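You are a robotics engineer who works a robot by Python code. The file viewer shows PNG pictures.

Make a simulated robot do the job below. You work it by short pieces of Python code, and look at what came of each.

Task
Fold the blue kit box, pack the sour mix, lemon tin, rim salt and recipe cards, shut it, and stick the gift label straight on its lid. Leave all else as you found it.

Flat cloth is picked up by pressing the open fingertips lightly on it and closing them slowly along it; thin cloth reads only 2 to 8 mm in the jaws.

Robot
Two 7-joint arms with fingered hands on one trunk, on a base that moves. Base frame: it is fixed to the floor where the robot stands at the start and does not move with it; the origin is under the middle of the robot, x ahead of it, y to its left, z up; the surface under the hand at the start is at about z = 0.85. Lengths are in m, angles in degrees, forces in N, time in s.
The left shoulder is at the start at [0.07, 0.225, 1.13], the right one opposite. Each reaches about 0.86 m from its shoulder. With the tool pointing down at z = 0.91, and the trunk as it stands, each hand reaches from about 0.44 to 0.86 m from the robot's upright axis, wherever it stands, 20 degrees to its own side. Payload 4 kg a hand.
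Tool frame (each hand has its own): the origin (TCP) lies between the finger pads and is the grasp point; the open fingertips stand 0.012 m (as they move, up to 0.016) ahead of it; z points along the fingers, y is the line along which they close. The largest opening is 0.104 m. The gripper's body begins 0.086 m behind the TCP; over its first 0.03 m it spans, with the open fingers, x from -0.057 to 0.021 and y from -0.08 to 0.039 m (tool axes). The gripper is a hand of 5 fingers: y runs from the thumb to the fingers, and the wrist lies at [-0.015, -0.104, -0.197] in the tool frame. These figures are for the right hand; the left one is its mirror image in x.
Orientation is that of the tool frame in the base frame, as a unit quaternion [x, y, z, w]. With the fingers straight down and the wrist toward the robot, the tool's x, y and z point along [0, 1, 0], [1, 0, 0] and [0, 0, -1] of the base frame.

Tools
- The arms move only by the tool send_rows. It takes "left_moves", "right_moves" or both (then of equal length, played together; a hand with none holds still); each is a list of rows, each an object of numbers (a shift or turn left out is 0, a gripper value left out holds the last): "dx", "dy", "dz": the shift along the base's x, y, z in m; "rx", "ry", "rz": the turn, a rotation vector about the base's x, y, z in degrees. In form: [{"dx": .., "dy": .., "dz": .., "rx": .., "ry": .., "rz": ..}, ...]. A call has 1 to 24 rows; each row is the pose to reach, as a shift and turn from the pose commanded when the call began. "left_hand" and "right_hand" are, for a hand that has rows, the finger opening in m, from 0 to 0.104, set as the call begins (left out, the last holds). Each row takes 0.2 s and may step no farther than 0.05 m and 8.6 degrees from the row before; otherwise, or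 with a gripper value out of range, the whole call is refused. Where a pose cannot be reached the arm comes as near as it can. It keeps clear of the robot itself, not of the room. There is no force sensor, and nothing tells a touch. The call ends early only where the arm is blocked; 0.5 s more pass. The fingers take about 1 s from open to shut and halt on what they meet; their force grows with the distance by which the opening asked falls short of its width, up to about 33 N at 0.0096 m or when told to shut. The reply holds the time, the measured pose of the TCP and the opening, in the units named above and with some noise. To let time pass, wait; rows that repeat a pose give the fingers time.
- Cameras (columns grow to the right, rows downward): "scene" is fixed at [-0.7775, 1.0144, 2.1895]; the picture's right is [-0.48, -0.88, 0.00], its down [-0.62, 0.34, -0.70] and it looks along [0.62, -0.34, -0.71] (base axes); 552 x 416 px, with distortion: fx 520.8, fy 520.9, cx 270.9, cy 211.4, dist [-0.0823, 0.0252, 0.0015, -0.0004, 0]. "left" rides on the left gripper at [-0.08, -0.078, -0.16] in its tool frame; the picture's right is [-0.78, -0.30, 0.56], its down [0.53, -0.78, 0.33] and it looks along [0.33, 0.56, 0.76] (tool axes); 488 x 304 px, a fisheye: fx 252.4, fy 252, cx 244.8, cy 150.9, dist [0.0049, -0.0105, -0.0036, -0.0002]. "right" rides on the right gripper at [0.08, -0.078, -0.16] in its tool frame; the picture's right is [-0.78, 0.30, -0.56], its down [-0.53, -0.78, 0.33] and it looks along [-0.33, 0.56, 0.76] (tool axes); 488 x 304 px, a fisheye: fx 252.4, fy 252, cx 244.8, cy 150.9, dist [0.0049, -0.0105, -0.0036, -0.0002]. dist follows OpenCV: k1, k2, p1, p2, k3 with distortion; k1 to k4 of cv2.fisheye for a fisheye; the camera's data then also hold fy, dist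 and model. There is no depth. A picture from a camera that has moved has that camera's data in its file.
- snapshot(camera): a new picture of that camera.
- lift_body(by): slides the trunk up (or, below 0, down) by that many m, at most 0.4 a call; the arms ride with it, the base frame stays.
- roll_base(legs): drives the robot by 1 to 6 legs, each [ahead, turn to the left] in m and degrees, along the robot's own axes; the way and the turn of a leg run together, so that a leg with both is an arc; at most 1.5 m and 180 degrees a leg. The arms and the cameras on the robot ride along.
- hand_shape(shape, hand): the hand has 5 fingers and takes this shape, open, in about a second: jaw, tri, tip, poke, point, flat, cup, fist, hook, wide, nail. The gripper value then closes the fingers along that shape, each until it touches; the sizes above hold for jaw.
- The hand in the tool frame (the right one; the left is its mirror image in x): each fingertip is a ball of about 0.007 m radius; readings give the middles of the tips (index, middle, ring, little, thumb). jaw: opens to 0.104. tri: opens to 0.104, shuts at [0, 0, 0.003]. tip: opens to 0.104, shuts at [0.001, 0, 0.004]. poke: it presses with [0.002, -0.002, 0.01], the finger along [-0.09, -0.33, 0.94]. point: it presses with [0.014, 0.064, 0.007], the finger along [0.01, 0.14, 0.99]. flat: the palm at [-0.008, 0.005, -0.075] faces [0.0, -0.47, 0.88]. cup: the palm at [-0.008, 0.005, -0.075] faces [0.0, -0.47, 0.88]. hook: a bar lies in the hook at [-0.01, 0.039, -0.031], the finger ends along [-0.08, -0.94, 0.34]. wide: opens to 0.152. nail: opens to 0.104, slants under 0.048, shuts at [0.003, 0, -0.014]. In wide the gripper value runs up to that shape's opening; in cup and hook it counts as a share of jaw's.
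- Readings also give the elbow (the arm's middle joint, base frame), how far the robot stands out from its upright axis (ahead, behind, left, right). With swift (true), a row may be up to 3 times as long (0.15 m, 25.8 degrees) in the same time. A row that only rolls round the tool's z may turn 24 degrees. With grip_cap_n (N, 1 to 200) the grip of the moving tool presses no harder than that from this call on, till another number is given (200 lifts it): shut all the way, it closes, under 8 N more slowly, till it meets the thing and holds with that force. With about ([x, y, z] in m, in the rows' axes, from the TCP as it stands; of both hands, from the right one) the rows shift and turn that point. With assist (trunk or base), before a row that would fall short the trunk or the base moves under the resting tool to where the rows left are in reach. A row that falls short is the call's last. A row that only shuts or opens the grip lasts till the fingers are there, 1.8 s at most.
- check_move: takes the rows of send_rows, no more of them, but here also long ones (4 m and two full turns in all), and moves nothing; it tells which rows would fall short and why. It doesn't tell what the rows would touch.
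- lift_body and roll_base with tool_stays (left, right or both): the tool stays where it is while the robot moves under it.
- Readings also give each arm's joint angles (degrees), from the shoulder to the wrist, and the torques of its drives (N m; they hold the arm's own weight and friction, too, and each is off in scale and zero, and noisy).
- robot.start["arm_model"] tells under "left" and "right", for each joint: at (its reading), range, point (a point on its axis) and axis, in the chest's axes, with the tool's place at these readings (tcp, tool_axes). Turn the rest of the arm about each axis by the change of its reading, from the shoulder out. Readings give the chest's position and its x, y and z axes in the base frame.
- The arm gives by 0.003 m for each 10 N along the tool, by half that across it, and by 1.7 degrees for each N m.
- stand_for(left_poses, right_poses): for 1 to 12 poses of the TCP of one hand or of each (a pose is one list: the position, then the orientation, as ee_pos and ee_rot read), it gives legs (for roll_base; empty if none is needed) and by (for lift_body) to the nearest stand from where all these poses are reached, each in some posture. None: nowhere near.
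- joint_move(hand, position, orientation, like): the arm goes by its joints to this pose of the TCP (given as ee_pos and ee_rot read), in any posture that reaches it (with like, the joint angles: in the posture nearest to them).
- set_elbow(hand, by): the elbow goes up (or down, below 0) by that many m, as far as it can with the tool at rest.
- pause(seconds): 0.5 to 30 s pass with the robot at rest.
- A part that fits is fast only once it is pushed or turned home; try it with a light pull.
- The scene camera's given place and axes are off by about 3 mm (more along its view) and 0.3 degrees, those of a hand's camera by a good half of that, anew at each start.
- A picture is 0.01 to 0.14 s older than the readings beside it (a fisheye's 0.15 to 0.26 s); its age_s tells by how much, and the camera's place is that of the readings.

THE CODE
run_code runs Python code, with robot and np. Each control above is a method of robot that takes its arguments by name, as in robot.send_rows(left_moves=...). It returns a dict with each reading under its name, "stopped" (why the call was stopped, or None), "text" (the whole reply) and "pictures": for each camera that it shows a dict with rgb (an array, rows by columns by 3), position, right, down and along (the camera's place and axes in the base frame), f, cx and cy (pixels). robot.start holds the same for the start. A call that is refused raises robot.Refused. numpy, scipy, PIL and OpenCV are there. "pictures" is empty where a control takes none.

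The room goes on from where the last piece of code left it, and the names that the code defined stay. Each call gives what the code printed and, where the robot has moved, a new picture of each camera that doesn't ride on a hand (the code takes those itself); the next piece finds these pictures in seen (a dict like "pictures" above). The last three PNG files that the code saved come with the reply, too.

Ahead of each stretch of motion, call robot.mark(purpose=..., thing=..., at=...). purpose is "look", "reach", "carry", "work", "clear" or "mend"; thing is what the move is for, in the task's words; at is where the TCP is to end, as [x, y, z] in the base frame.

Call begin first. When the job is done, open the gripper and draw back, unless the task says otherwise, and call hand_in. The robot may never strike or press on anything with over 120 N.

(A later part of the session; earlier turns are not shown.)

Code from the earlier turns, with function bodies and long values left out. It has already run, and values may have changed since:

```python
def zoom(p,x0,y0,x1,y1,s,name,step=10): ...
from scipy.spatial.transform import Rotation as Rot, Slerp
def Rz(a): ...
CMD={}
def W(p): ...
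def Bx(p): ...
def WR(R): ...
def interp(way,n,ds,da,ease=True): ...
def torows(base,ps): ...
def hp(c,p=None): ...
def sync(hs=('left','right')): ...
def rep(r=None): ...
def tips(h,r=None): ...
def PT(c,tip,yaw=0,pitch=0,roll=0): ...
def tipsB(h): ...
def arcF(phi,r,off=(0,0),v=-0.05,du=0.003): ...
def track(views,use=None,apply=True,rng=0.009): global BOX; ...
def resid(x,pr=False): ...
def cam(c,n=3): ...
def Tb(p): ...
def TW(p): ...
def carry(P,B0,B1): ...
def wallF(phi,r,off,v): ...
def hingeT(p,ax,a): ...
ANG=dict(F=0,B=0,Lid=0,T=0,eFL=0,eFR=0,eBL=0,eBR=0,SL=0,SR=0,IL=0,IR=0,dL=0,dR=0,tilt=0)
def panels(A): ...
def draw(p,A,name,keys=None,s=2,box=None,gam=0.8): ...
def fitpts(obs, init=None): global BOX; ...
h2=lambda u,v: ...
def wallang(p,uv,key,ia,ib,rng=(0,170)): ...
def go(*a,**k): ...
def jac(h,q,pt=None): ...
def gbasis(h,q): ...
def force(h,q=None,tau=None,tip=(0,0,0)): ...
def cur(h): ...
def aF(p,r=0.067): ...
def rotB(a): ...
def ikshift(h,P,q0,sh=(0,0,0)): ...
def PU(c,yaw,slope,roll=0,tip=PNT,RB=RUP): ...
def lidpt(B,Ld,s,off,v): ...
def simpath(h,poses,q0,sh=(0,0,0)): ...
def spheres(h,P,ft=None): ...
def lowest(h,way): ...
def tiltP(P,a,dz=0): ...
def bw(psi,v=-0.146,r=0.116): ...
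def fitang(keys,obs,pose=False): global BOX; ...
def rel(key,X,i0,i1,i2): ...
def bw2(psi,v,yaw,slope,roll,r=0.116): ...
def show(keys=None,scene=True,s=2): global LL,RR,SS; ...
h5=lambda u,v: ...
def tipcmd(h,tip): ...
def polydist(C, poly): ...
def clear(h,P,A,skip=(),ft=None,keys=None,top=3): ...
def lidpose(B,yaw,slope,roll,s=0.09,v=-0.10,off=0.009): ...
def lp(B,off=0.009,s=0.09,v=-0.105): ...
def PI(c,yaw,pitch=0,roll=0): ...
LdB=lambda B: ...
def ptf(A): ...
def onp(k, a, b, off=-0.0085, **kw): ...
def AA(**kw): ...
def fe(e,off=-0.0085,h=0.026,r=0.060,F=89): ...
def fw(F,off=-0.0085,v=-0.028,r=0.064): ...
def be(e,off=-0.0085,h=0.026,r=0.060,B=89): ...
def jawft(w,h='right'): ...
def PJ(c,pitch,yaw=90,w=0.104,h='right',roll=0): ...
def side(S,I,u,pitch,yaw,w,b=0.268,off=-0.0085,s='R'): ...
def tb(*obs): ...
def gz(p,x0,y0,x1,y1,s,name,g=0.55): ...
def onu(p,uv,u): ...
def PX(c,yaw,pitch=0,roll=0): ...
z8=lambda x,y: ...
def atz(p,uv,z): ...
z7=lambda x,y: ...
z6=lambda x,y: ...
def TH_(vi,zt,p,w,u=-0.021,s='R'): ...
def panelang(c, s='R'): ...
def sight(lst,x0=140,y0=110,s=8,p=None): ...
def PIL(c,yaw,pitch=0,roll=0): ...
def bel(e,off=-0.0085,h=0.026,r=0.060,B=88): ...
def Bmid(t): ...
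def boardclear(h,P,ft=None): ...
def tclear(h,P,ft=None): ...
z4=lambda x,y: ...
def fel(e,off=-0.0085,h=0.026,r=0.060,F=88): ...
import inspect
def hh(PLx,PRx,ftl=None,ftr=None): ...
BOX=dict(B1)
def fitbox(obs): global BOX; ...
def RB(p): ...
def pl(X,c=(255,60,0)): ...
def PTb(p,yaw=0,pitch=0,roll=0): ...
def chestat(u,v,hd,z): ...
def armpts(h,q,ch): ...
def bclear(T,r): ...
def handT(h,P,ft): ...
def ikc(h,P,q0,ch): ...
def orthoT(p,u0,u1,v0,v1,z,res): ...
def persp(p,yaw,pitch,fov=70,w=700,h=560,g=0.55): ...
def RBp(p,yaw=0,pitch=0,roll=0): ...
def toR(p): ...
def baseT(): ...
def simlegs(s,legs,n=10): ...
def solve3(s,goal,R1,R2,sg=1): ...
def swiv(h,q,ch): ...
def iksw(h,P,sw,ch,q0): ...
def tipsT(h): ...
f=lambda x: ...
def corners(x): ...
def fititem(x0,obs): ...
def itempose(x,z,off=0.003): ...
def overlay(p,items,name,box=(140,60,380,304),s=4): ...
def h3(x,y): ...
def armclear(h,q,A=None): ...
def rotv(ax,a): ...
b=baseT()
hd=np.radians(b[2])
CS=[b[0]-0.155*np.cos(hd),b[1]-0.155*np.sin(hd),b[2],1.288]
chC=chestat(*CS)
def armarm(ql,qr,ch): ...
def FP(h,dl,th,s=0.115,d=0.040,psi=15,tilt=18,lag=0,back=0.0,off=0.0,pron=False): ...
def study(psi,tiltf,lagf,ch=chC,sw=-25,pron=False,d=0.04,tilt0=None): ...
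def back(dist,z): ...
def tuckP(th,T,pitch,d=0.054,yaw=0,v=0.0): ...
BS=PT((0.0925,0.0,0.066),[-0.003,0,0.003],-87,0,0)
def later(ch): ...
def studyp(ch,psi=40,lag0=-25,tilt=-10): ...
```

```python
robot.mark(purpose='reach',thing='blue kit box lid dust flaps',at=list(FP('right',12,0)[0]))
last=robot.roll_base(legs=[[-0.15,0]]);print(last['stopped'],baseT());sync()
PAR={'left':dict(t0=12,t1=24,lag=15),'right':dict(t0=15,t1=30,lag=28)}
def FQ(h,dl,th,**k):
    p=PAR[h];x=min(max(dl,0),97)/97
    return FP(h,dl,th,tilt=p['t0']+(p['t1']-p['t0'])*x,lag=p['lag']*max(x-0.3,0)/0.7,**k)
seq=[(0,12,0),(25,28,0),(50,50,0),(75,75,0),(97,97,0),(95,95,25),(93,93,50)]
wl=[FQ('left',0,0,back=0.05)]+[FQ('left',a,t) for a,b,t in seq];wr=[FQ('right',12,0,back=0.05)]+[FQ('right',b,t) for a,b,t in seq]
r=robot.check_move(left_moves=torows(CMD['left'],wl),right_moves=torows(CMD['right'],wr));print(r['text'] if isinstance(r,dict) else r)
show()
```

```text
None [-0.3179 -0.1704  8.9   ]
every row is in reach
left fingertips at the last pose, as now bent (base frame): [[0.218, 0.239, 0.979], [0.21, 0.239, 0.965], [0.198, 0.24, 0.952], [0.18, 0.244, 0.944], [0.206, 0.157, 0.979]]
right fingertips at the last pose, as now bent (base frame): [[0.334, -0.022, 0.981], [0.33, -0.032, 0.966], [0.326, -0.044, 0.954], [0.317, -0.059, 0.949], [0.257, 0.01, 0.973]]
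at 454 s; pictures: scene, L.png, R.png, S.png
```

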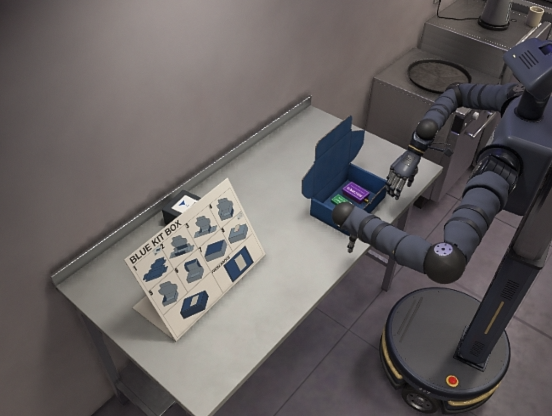

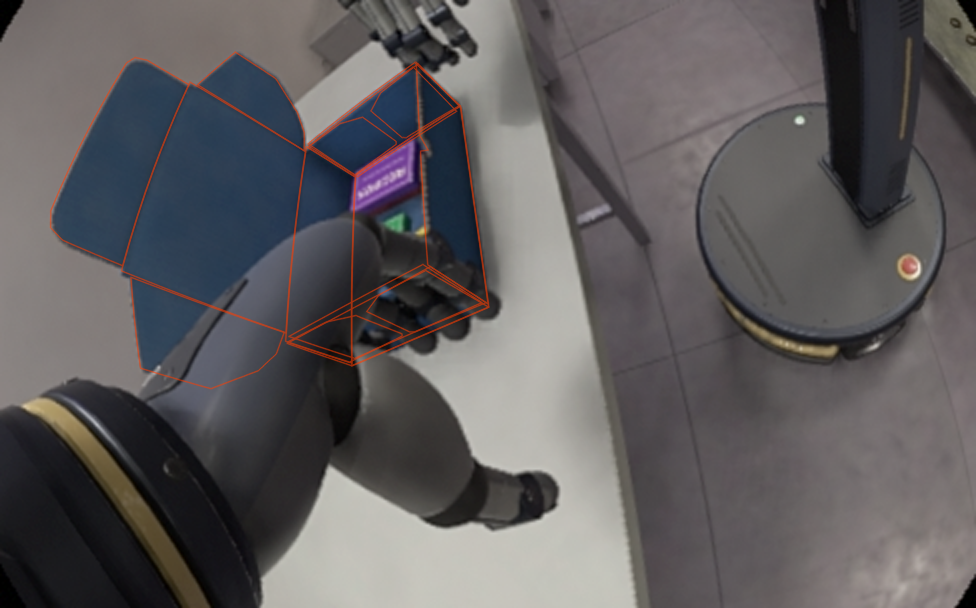

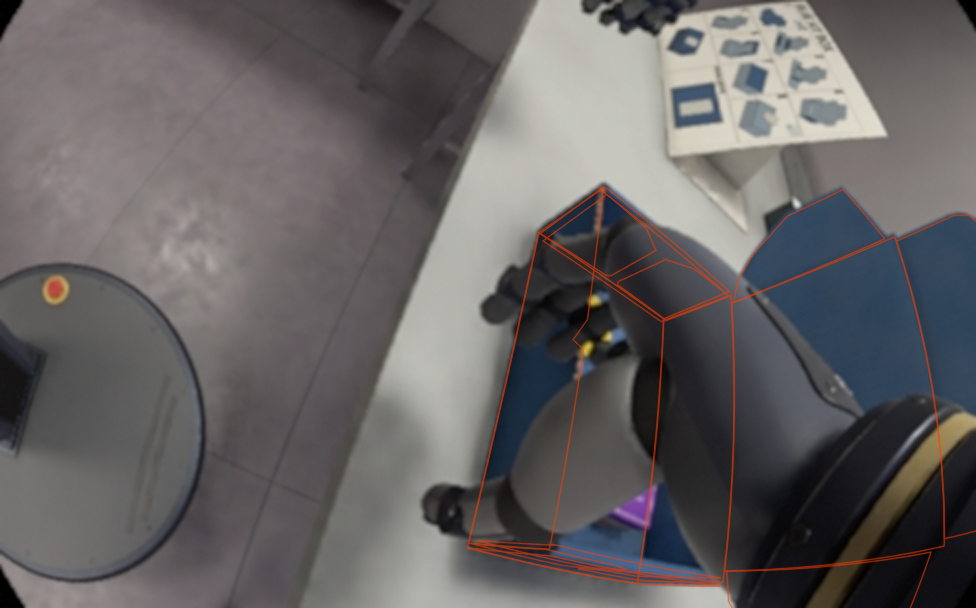

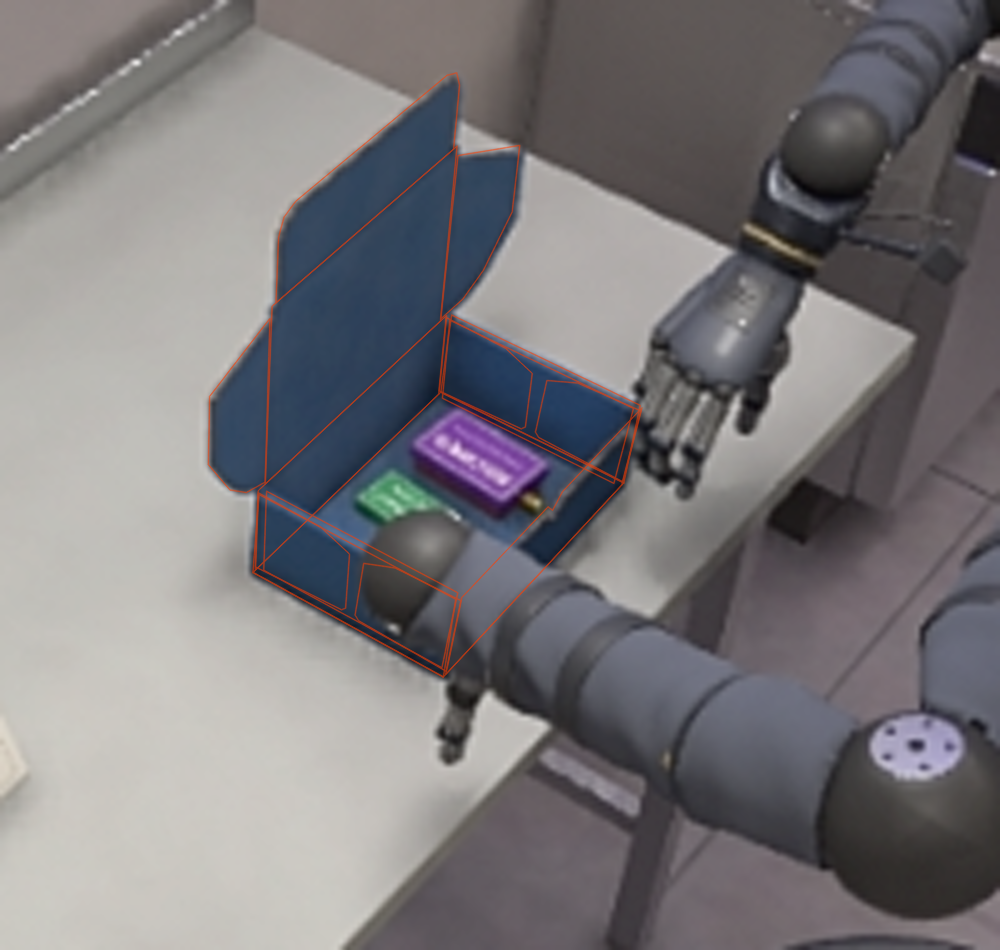

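```python
def shift(P,d): return (P[0]+Rz(BOX['th'])@np.array(d,float),P[1])
Al=FQ('left',0,0,back=0.05);Ar=FQ('right',12,0,back=0.05)
def mixR(R0,R1,t): return Slerp([0,1],Rot.from_matrix([R0,R1]))(t).as_matrix()
wl=[(shift(Al,(-0.07,0.02,0.008))[0],mixR(CMD['left'][1],Al[1],0.75)),Al];wr=[(shift(Ar,(-0.07,-0.0,0.008))[0],mixR(CMD['right'][1],Ar[1],0.75)),Ar]
o=[(clear('left',Pl,ANG,ft=jawft(0.05,'left'),top=1)[0],clear('right',Pr,ANG,ft=jawft(0.05),top=1)[0],hh(Pl,Pr)[0]) for Pl,Pr in zip(interp([CMD['left']]+wl,30,0.04,8),interp([CMD['right']]+wr,30,0.04,8))]
print(min(x[0] for x in o),min(x[1] for x in o),min(x[2] for x in o))
go(left=wl,right=wr,lw=0.036,rw=0.036)
show()
```

```text
(16, 'index', 'dL') (13, 'index', 'dR') 204
left box [ 88.4 164.7 246.5] ypr [  0.3 -14.2 -15.1] err [-2.  -3.   1.7] 0.4deg w 0.0358 jaw q [ 64  41 -44  82  70 -87  24] elb [-242.  318.  338.]
right box [  77.8 -168.7  245. ] ypr [-12.6 -19.   14.4] err [-1.6 -2.  -0.1] 0.2deg w 0.0357 jaw q [ 72  33 -62  99  62 -92  79] elb [-105. -492.  356.]
at 457 s; pictures: scene, L.png, R.png, S.png
```

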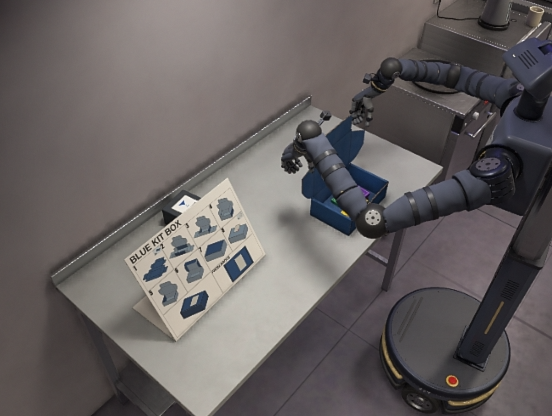

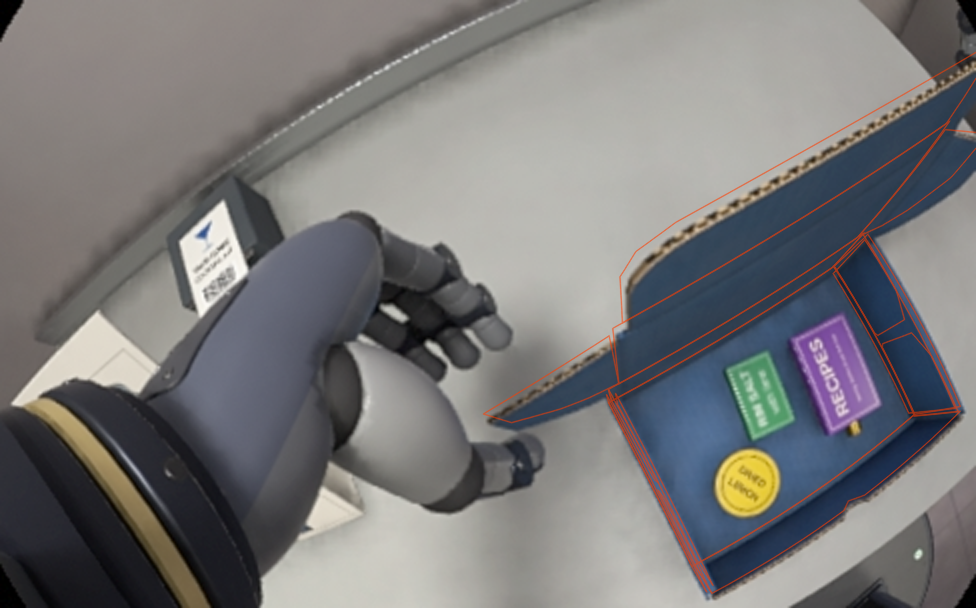

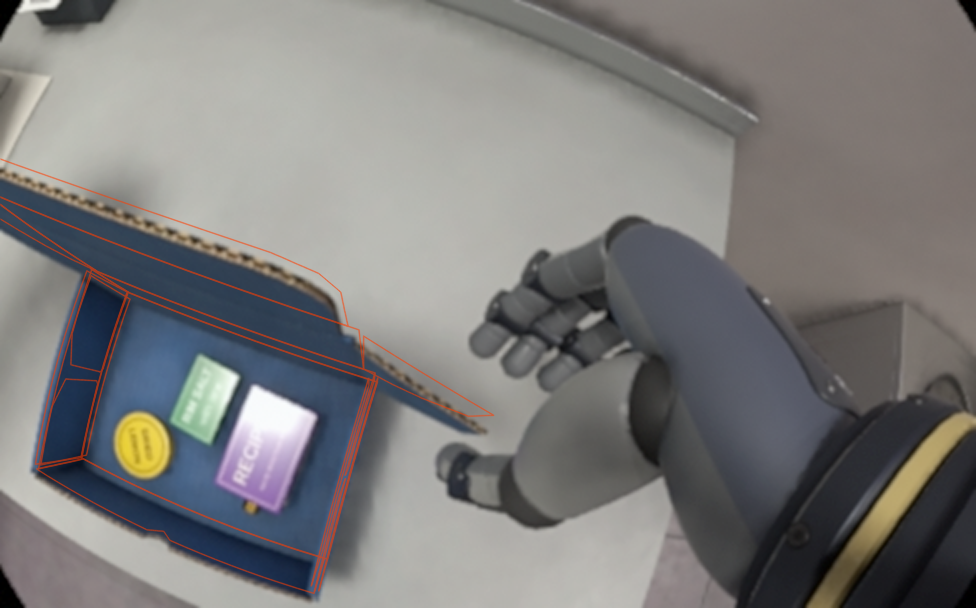

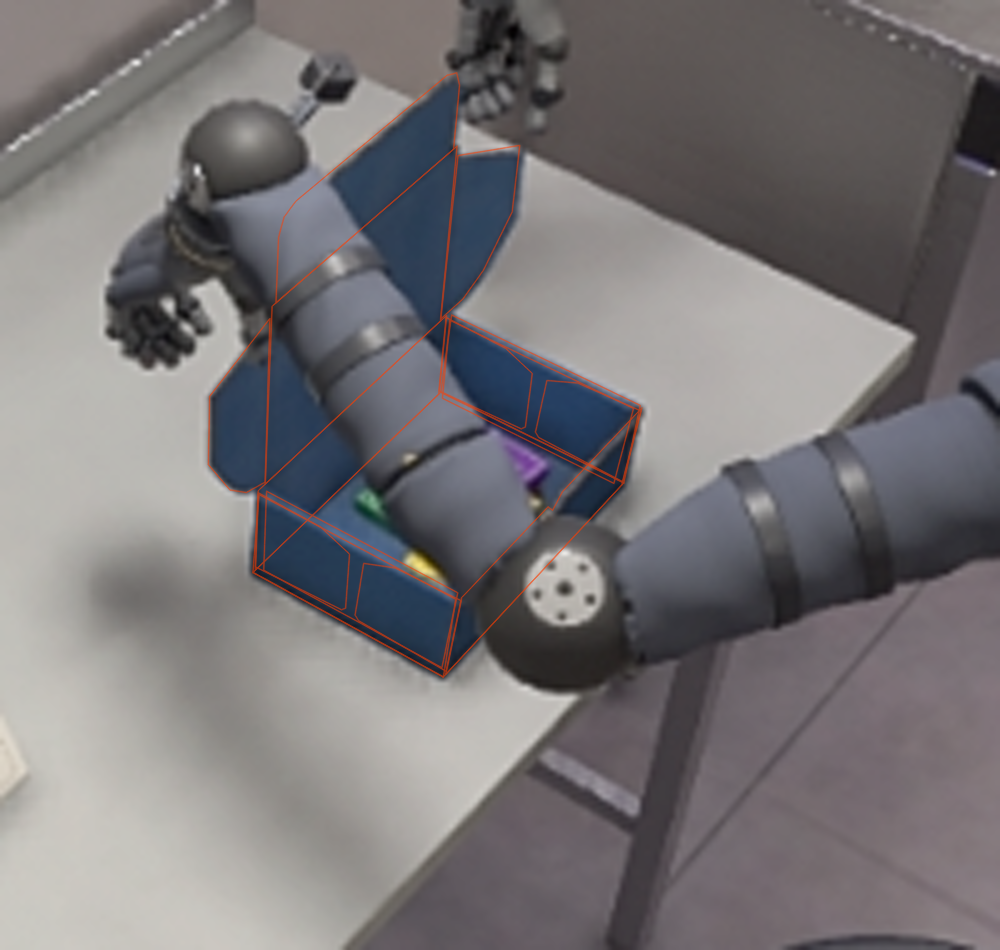

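```python
LL=cam('left');RR=cam('right');rep()
gz(LL,230,110,390,304,5,'L.png',0.6);gz(RR,110,120,270,304,5,'R.png',0.6)
```

```text
left box [ 88.4 164.7 246.5] ypr [  0.3 -14.2 -15.1] err [-2.  -3.   1.7] 0.4deg w 0.0358 jaw q [ 64  41 -44  82  70 -87  24] elb [-242.  318.  338.]
right box [  77.8 -168.7  245. ] ypr [-12.6 -19.   14.4] err [-1.6 -2.  -0.1] 0.2deg w 0.0357 jaw q [ 72  33 -62  99  62 -92  79] elb [-105. -492.  356.]
at 457 s; pictures: L.png, R.png
```

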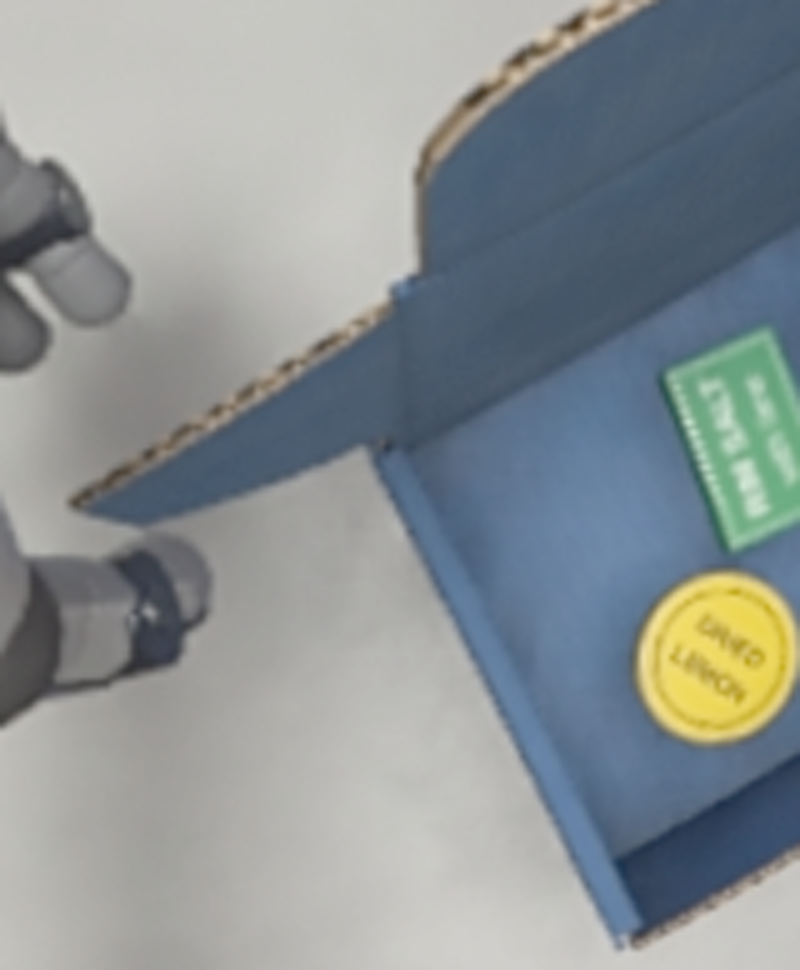

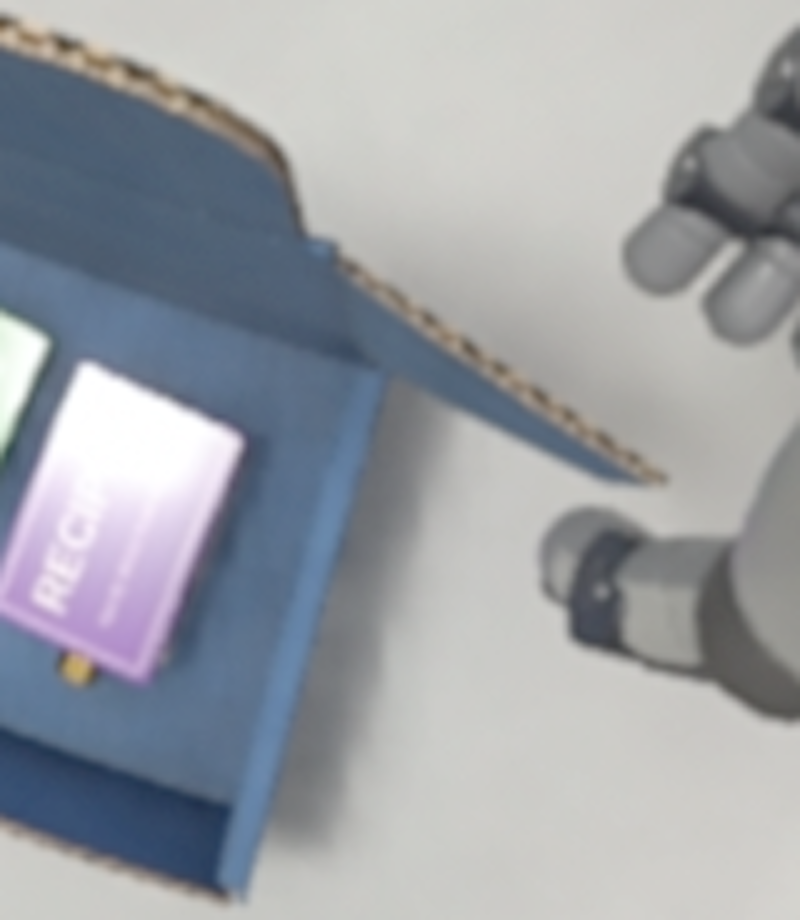

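```python
fl_=lambda x,y:np.array([x/5+230-0.5,y/5+110-0.5]);fr_=lambda x,y:np.array([x/5+110-0.5,y/5+120-0.5])
fitang(['Lid','dL','dR','F'],[(LL,fl_(70,502),'dL',4),(LL,fl_(391,308),'dL',5),(LL,fl_(392,288),'Lid',2),(RR,fr_(667,481),'dR',4),(RR,fr_(340,262),'dR',5),(RR,fr_(335,243),'Lid',3),(LL,fl_(622,947),'SL',1),(RR,fr_(241,900),'SR',1),(LL,fl_(378,452),'SL',2),(RR,fr_(382,376),'SR',2),(LL,fl_(790,857),'F',(2,3)),(RR,fr_(10,826),'F',(5,6))],pose=True)
print(Tb(BOX['O']),BOX['th']);draw(LL,ANG,'L.png');draw(RR,ANG,'R.png')
```

```text
{'Lid': -1.4, 'dL': 0.1, 'dR': 15.1, 'F': 89.4} [-7.1075 -2.734  -0.1373] res [-0.6  0.3 -1.7 -0.  -0.2  0.1 -0.2 -0.1  1.9  0.5  0.7  1.   0.3  0.5 -0.4 -0.3 -0.1  1.2  0.6 -1.1 -0.3  0.3]
[ 0.1601 -0.0078  0.    ] 22.48479432443676
at 457 s; pictures: L.png, R.png
```

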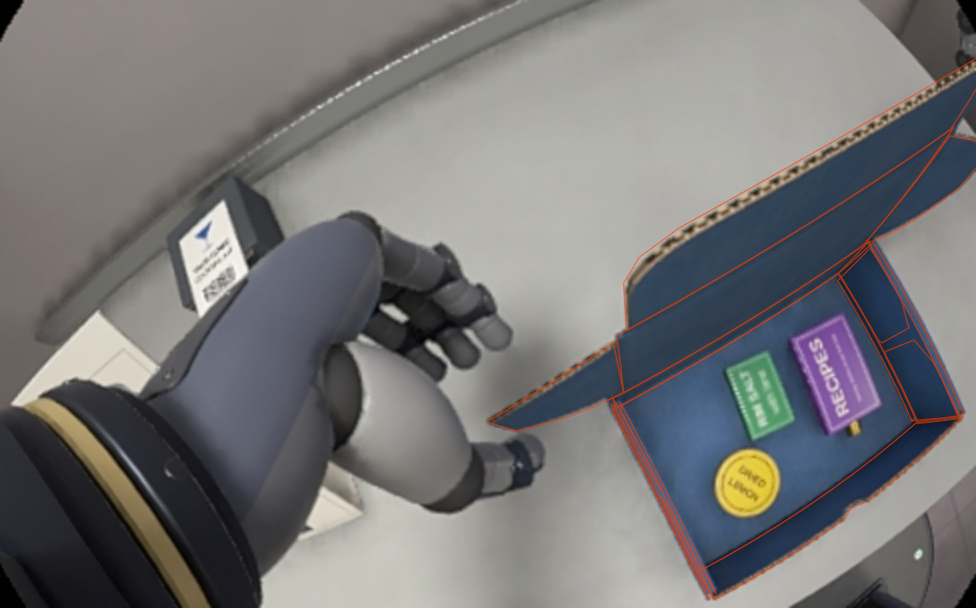

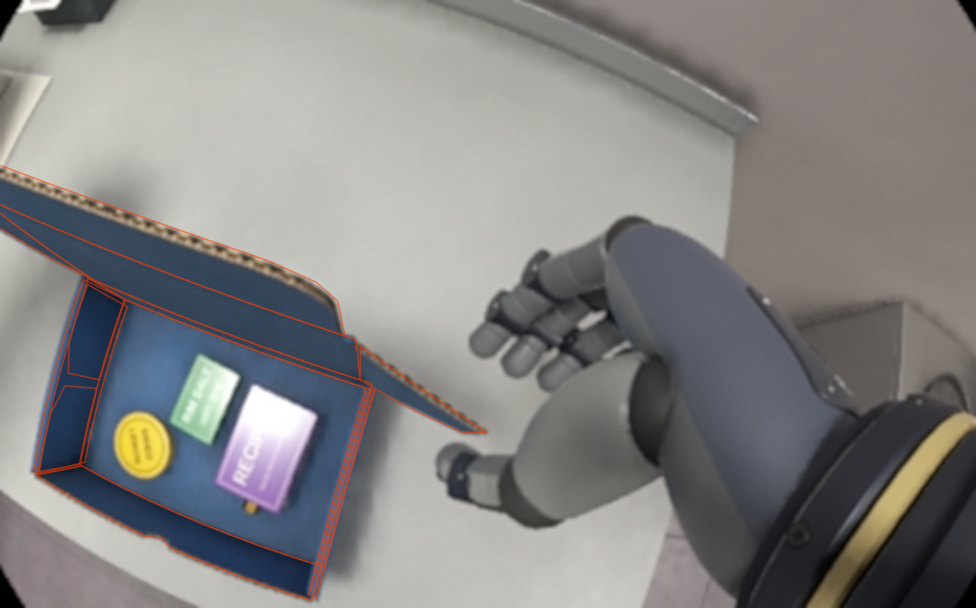

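```python
th0=ANG['Lid'];dl0=ANG['dL'];dr0=ANG['dR']
Gl=FQ('left',dl0,th0);Gr=FQ('right',dr0,th0)
robot.mark(purpose='reach',thing='blue kit box lid dust flaps',at=list(Gr[0]))
go(left=[FQ('left',dl0,th0,back=0.03),Gl],right=[FQ('right',dr0,th0,back=0.03),Gr],ds=0.02)
def inpanel(h,k,A=None):
    T=np.linalg.inv(ptf(A or ANG)[k]);return (np.array([(T@np.r_[Bx(t),1])[:3] for t in tips(h)])*1000-[159,0,1]).round(1)
print(inpanel('left','dL'),inpanel('right','dR'))
```

```text
left box [ 91.7 153.7 196.7] ypr [  0.8 -15.4 -15. ] err [ 0.2 -1.1  0.3] 0.2deg w 0.0358 jaw q [ 59  41 -45  83  68 -83  25] elb [-240.  312.  316.]
right box [  80.3 -155.7  196.5] ypr [-15.9 -20.5  13.9] err [-0.9 -2.2 -0.3] 0.3deg w 0.0357 jaw q [ 68  32 -66  98  58 -89  84] elb [ -98. -485.  336.]
[[110.4 145.4 -24.1]
 [107.  161.9 -24.9]
 [105.2 178.4 -26.7]
 [113.  195.7 -29.1]
 [121.2 154.6  24.7]] [[ 107.9 -148.   -22.8]
 [ 103.8 -165.   -22.9]
 [ 102.9 -182.1  -25.4]
 [ 108.9 -198.   -31.1]
 [ 121.7 -158.2   25.5]]
at 459 s; pictures: scene
```

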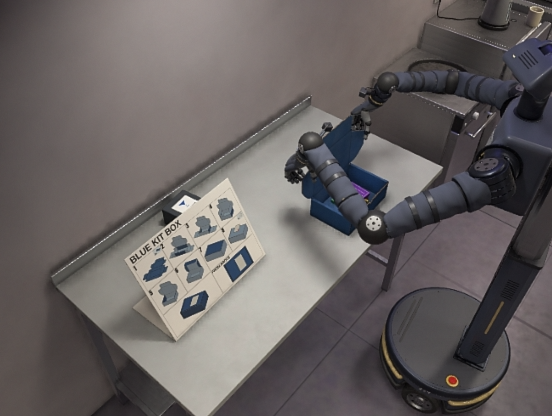

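```python
Gr=FQ('right',dr0,th0,d=0.038)
go(left=Gl,right=Gr,lw=0.0,rw=0.0,grip_cap_n=200)
print(inpanel('left','dL'),inpanel('right','dR'),force('left'),force('right'))
show(scene=False)
```

```text
left box [ 91.8 153.7 197.1] ypr [  0.8 -15.4 -14.9] err [ 0.4 -1.1  0.8] 0.3deg w 0.0192 jaw q [ 59  41 -45  83  68 -83  25] elb [-239.  315.  313.]
right box [  82.  -153.6  196.6] ypr [-15.9 -20.5  14. ] err [ 0.4 -1.9 -0.2] 0.2deg w 0.0186 jaw q [ 68  31 -66  98  58 -89  84] elb [ -98. -480.  338.]
[[113.4 146.  -16.3]
 [108.8 163.  -16.6]
 [108.  179.  -17.8]
 [115.  196.3 -21.7]
 [119.1 154.3  16.2]] [[ 111.2 -146.6  -14.9]
 [ 105.2 -162.6  -16.6]
 [ 104.9 -179.9  -17.4]
 [ 112.  -196.9  -23.5]
 [ 119.5 -155.2   16.1]] [-0.8 -0.7 -1.3] [-0.9 -0.6  2.1]
at 461 s; pictures: scene, L.png, R.png
```

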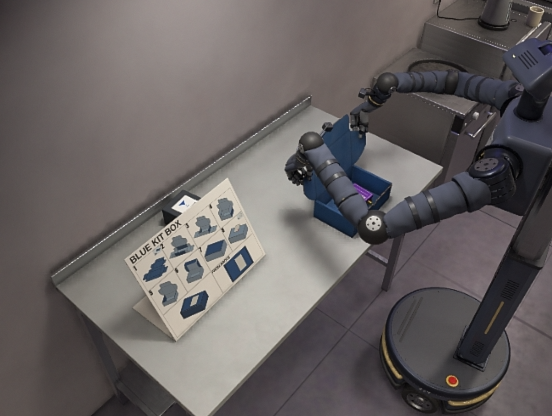

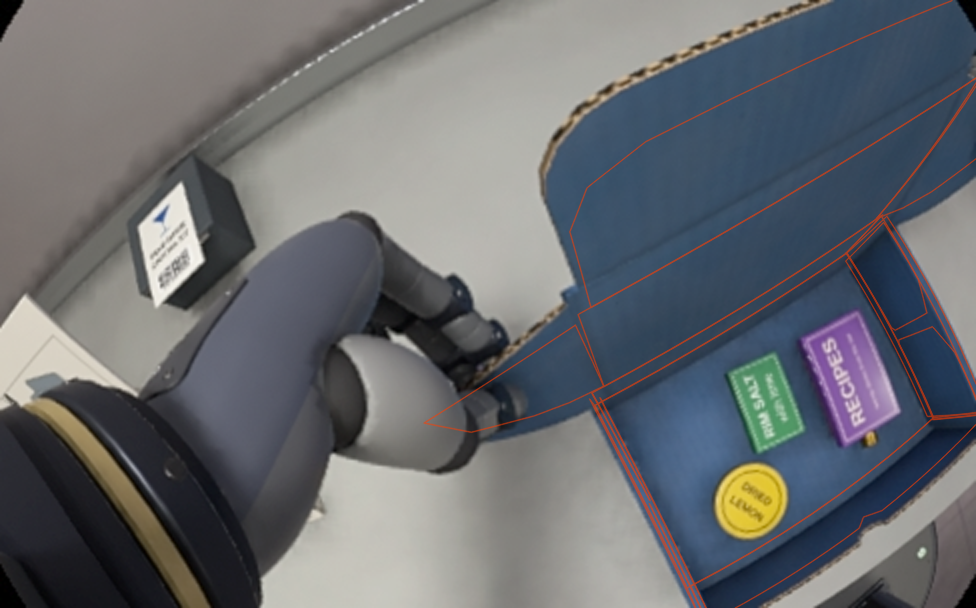

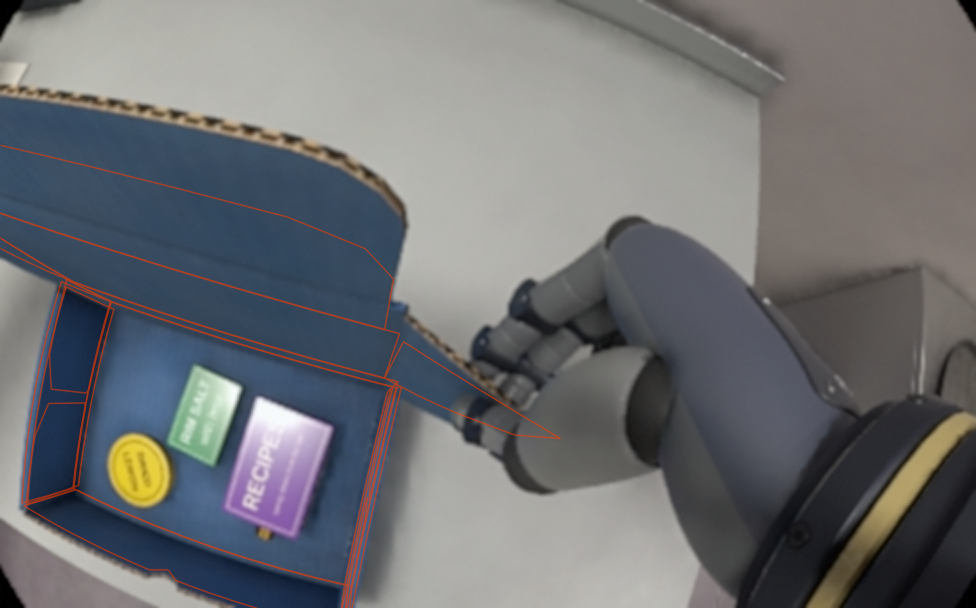

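```python
LL=cam('left');RR=cam('right');SS=cam('scene')
gz(LL,210,110,370,304,5,'L.png',0.6);gz(RR,130,120,290,304,5,'R.png',0.6);gz(RR,0,120,160,304,5,'R2.png',0.6)
print({k:v for k,v in robot.snapshot(camera='left').items() if k not in ('pictures',)})
```

```text
{'stopped': None, 'text': 'taken', 'taken': ''}
at 461 s; pictures: L.png, R.png, R2.png
```

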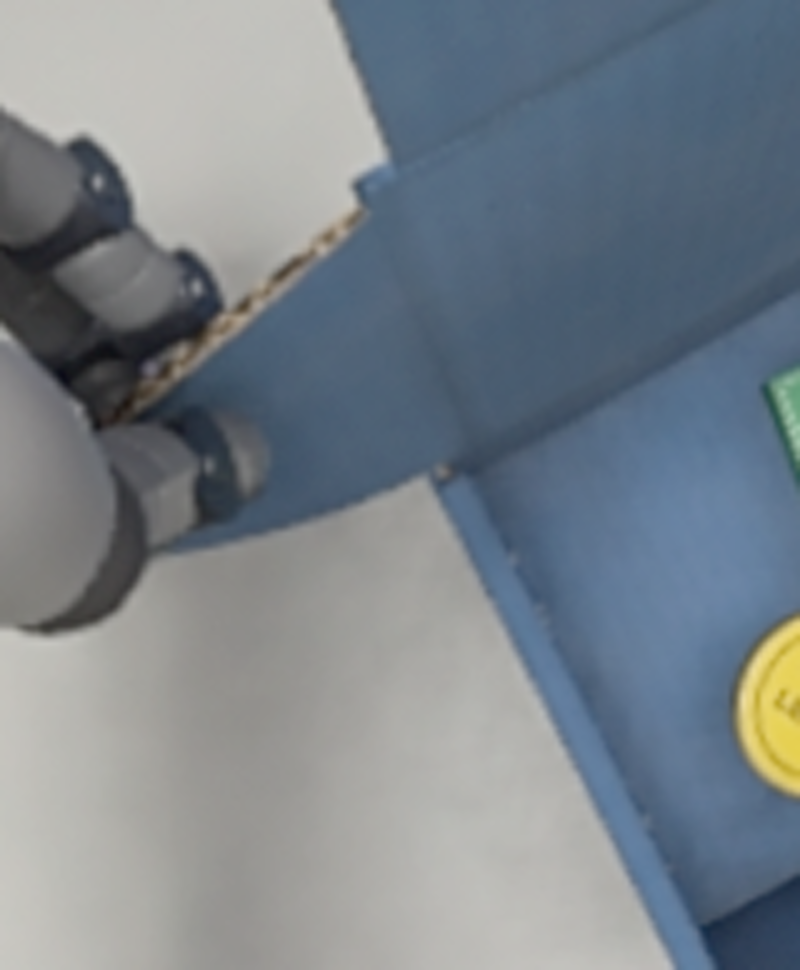

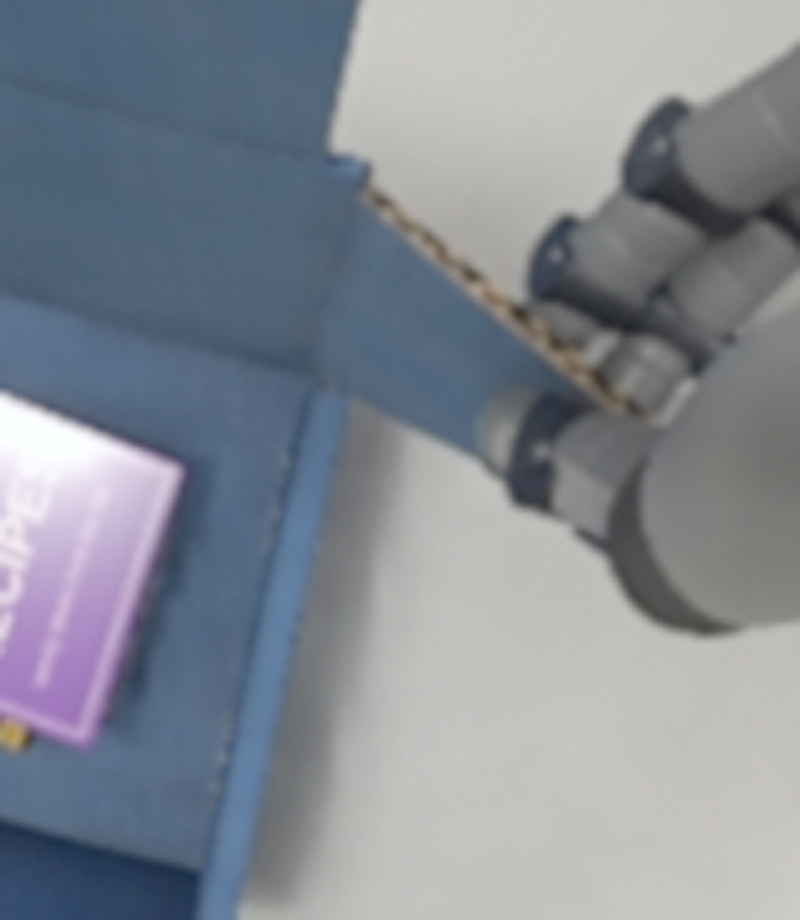

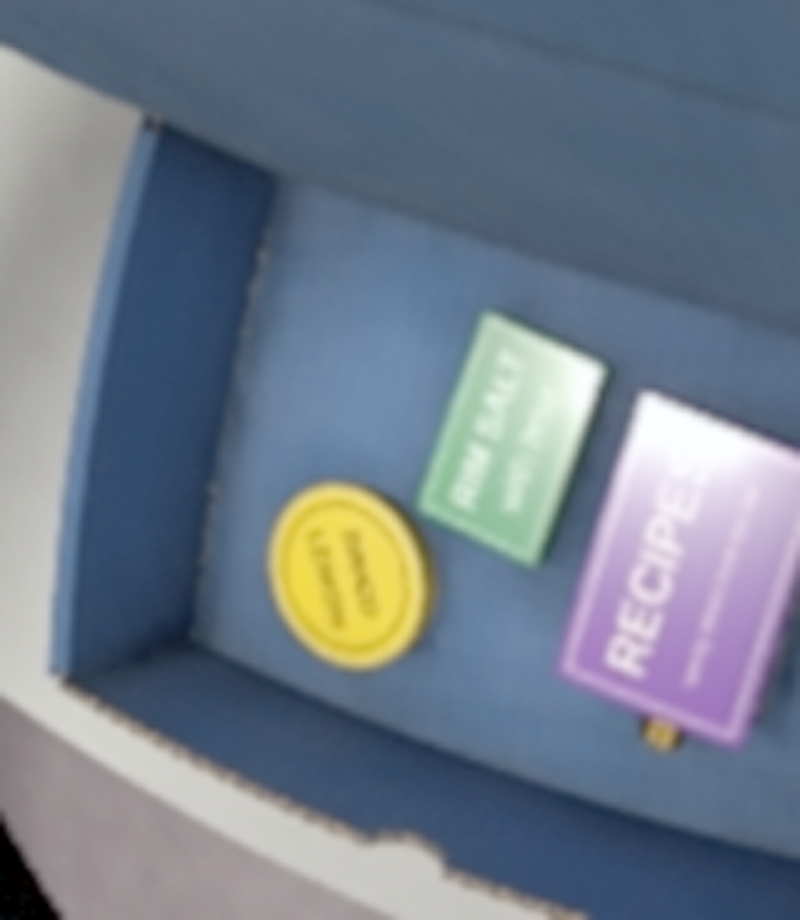

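```python
def px(x0,y0,s): return lambda x,y:np.array([x/s+x0-0.5,y/s+y0-0.5])
a=px(210,110,5);b=px(130,120,5);c=px(0,120,5)
fitang(['Lid','dL','dR'],[(LL,a(150,392),'dL',(4,5)),(LL,a(362,213),'dL',5),(LL,a(360,187),'Lid',2),(RR,b(600,398),'dR',(4,5)),(RR,b(365,190),'dR',5),(RR,b(364,167),'Lid',3),(RR,c(54,675),'SL',1),(LL,a(437,485),'SL',2),(RR,b(346,398),'SR',2),(RR,c(146,125),'SL',2),(RR,c(560,910),'F',(5,6)),(RR,b(240,900),'SR',(1,2))],pose=True)
print(Tb(BOX['O']),BOX['th']);draw(LL,ANG,'L.png');draw(RR,ANG,'R.png')
def pin(h,k):
    T=np.linalg.inv(ptf(ANG)[k]);out=[]
    for p,R in (hp(h),CMD[h]): out.append(((T@np.r_[Bx(p+R@[0,0,0.003]),1])[:3]*1000-[159,0,1]).round(1))
    return out
print(pin('left','dL'),pin('right','dR'))
```

```text
{'Lid': -7.1, 'dL': 4.0, 'dR': 22.9} [-6.622  -2.7373  0.1715] res [ 0.  -0.3  1.1  0.3 -0.7 -0.   0.8  0.8 -0.2 -0.9 -0.1  0.9 -0.1 -2.1 -0.3 -0.9 -0.4  0.8 -1.4  1.3]
[ 0.1529 -0.008   0.    ] 22.65627887491722
[array([116.2, 152. ,   0.3]), array([115.6, 153.9,   1.2])] [array([ 113.5, -154.7,   -2.3]), array([ 114.5, -153.7,   -0.9])]
at 461 s; pictures: L.png, R.png
```

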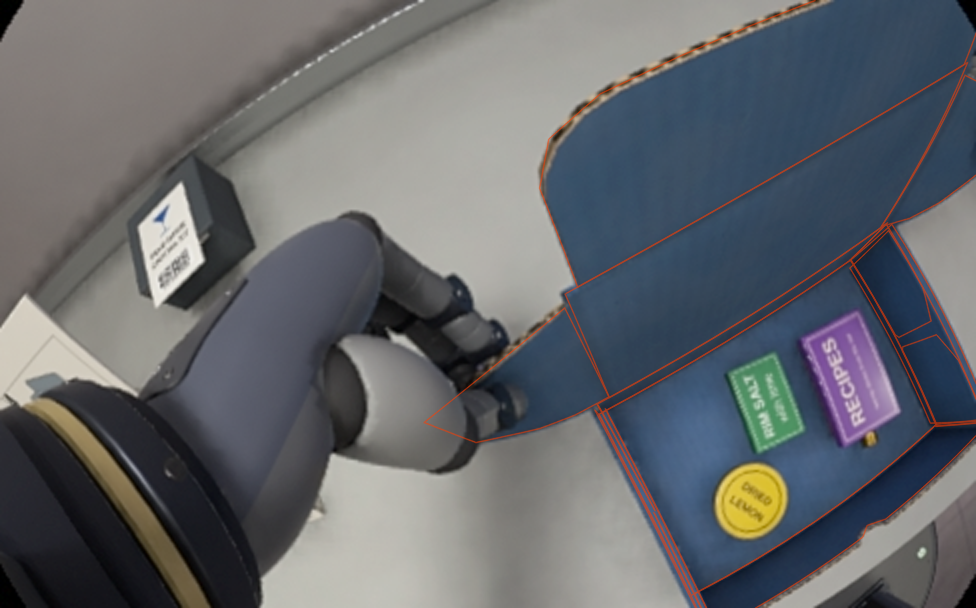

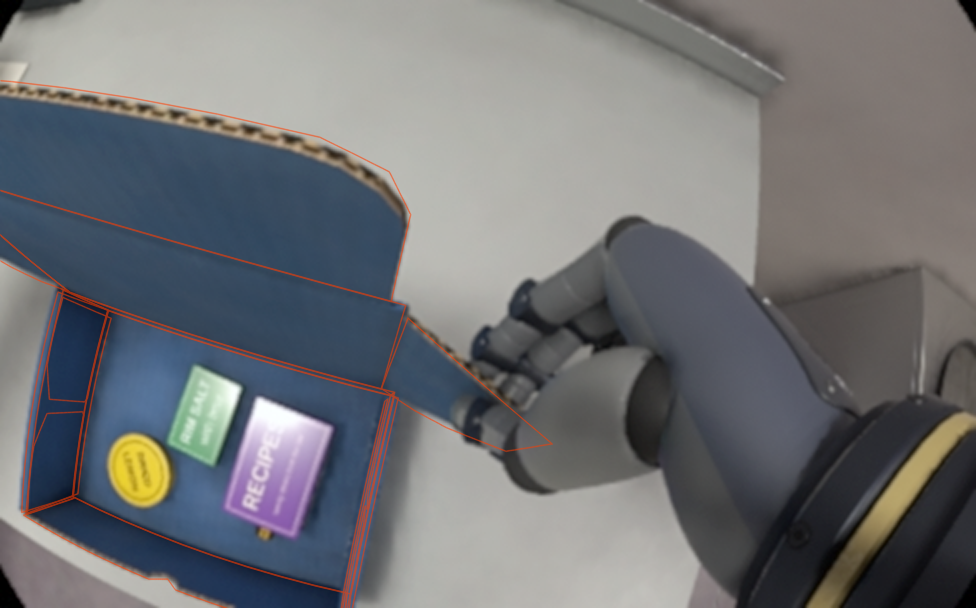

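```python
seq=[(16,28,-6),(30,38,-5),(45,49,-3.5),(60,60,-2)]
wl=[FQ('left',a,t,s=0.1155) for a,b,t in seq];wr=[FQ('right',b,t,s=0.1145) for a,b,t in seq]
robot.mark(purpose='work',thing='blue kit box lid dust flaps',at=list(FQ('right',97,0)[0]))
go(left=wl,right=wr,da=6.5)
ANG.update(dL=60,dR=60,Lid=-2)
print(inpanel('left','dL'),inpanel('right','dR'),force('left'),force('right'))
show()
```

```text
left box [ 57.3 136.1 202.1] ypr [ 53.6 -21.  -11.6] err [-0.3  0.9  3. ] 0.9deg w 0.0 jaw q [  57   42  -48  102   52 -100   90] elb [-243.  321.  307.]
right box [  57.7 -139.6  197.6] ypr [-47.9 -25.7  11.5] err [-0.2 -4.2 -0.4] 1.5deg w 0.0009 jaw q [  67   26  -64  102   56 -104  120] elb [ -85. -455.  323.]
[[116.9 148.5  -5.8]
 [114.1 163.   -7.1]
 [114.5 181.   -7.7]
 [120.4 198.  -14.4]
 [121.4 154.9   4.4]] [[ 111.6 -149.9   -7.7]
 [ 109.6 -166.4  -11.8]
 [ 109.5 -182.4  -12.5]
 [ 115.8 -196.8  -22.1]
 [ 118.8 -158.     1.8]] [-1.8 -5.1 -3. ] [-2.2  5.9 -0. ]
at 463 s; pictures: scene, L.png, R.png, S.png
```

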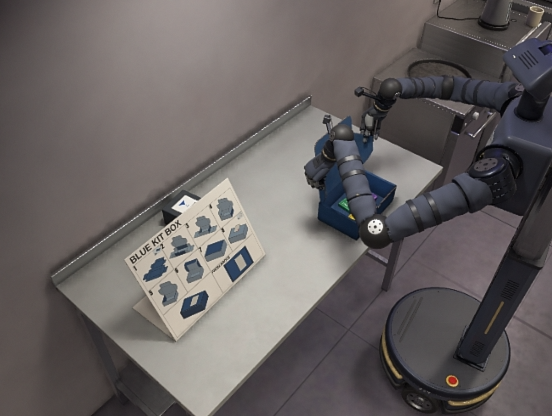

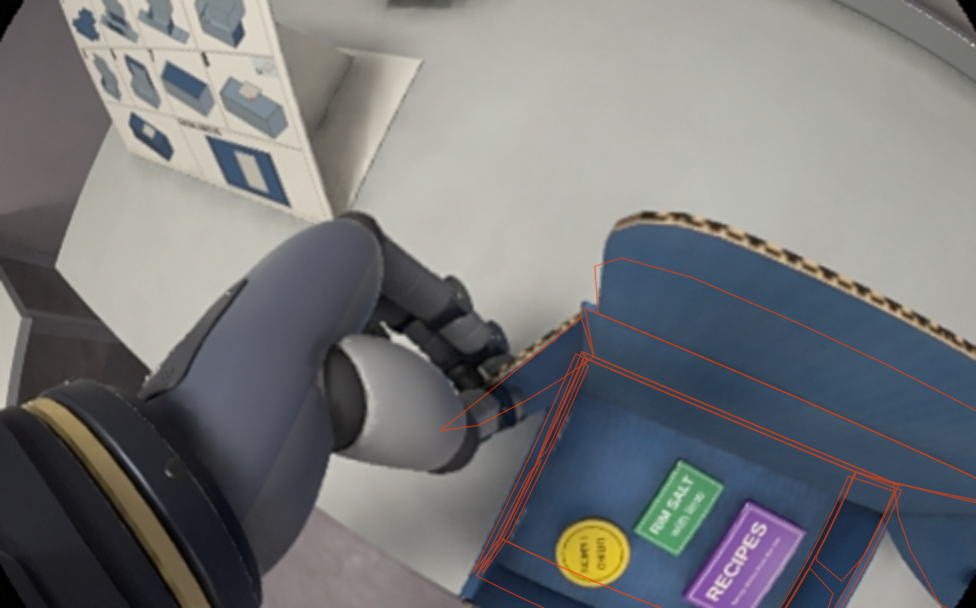

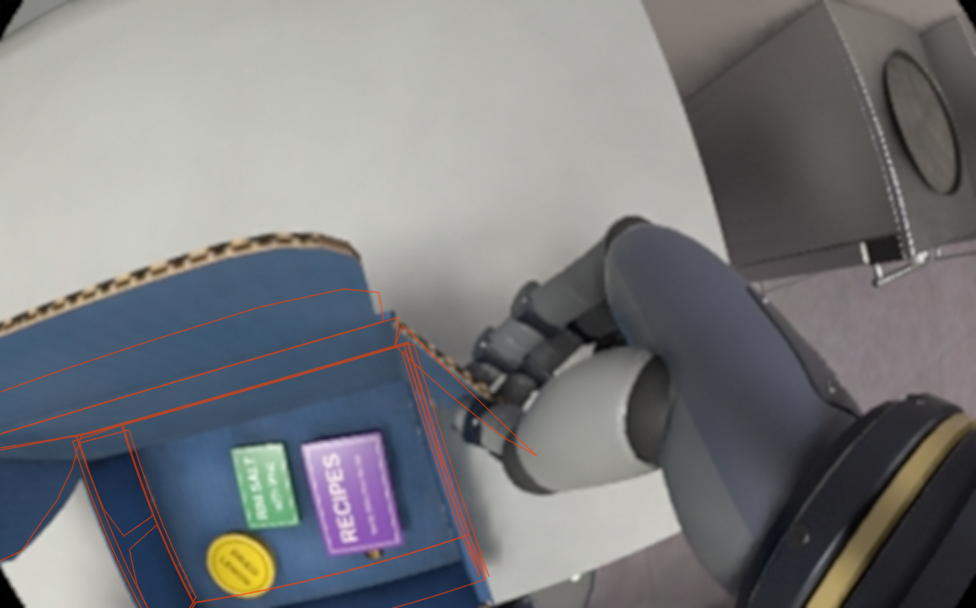

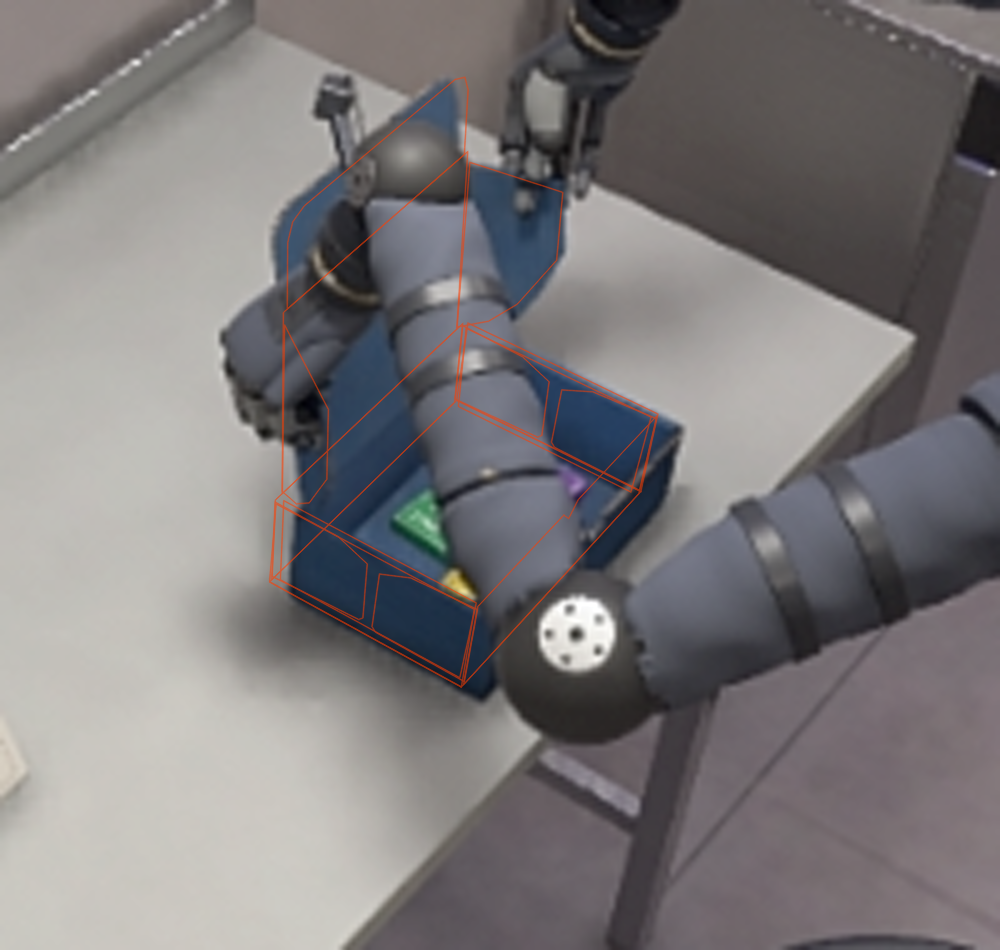

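```python
LL=cam('left');RR=cam('right');SS=cam('scene')
gz(LL,220,90,488,304,4,'L.png',0.6);gz(RR,0,90,268,304,4,'R.png',0.6);zoom(SS,305,110,405,250,7,'S.png')
```

```text
at 463 s; pictures: L.png, R.png, S.png
```

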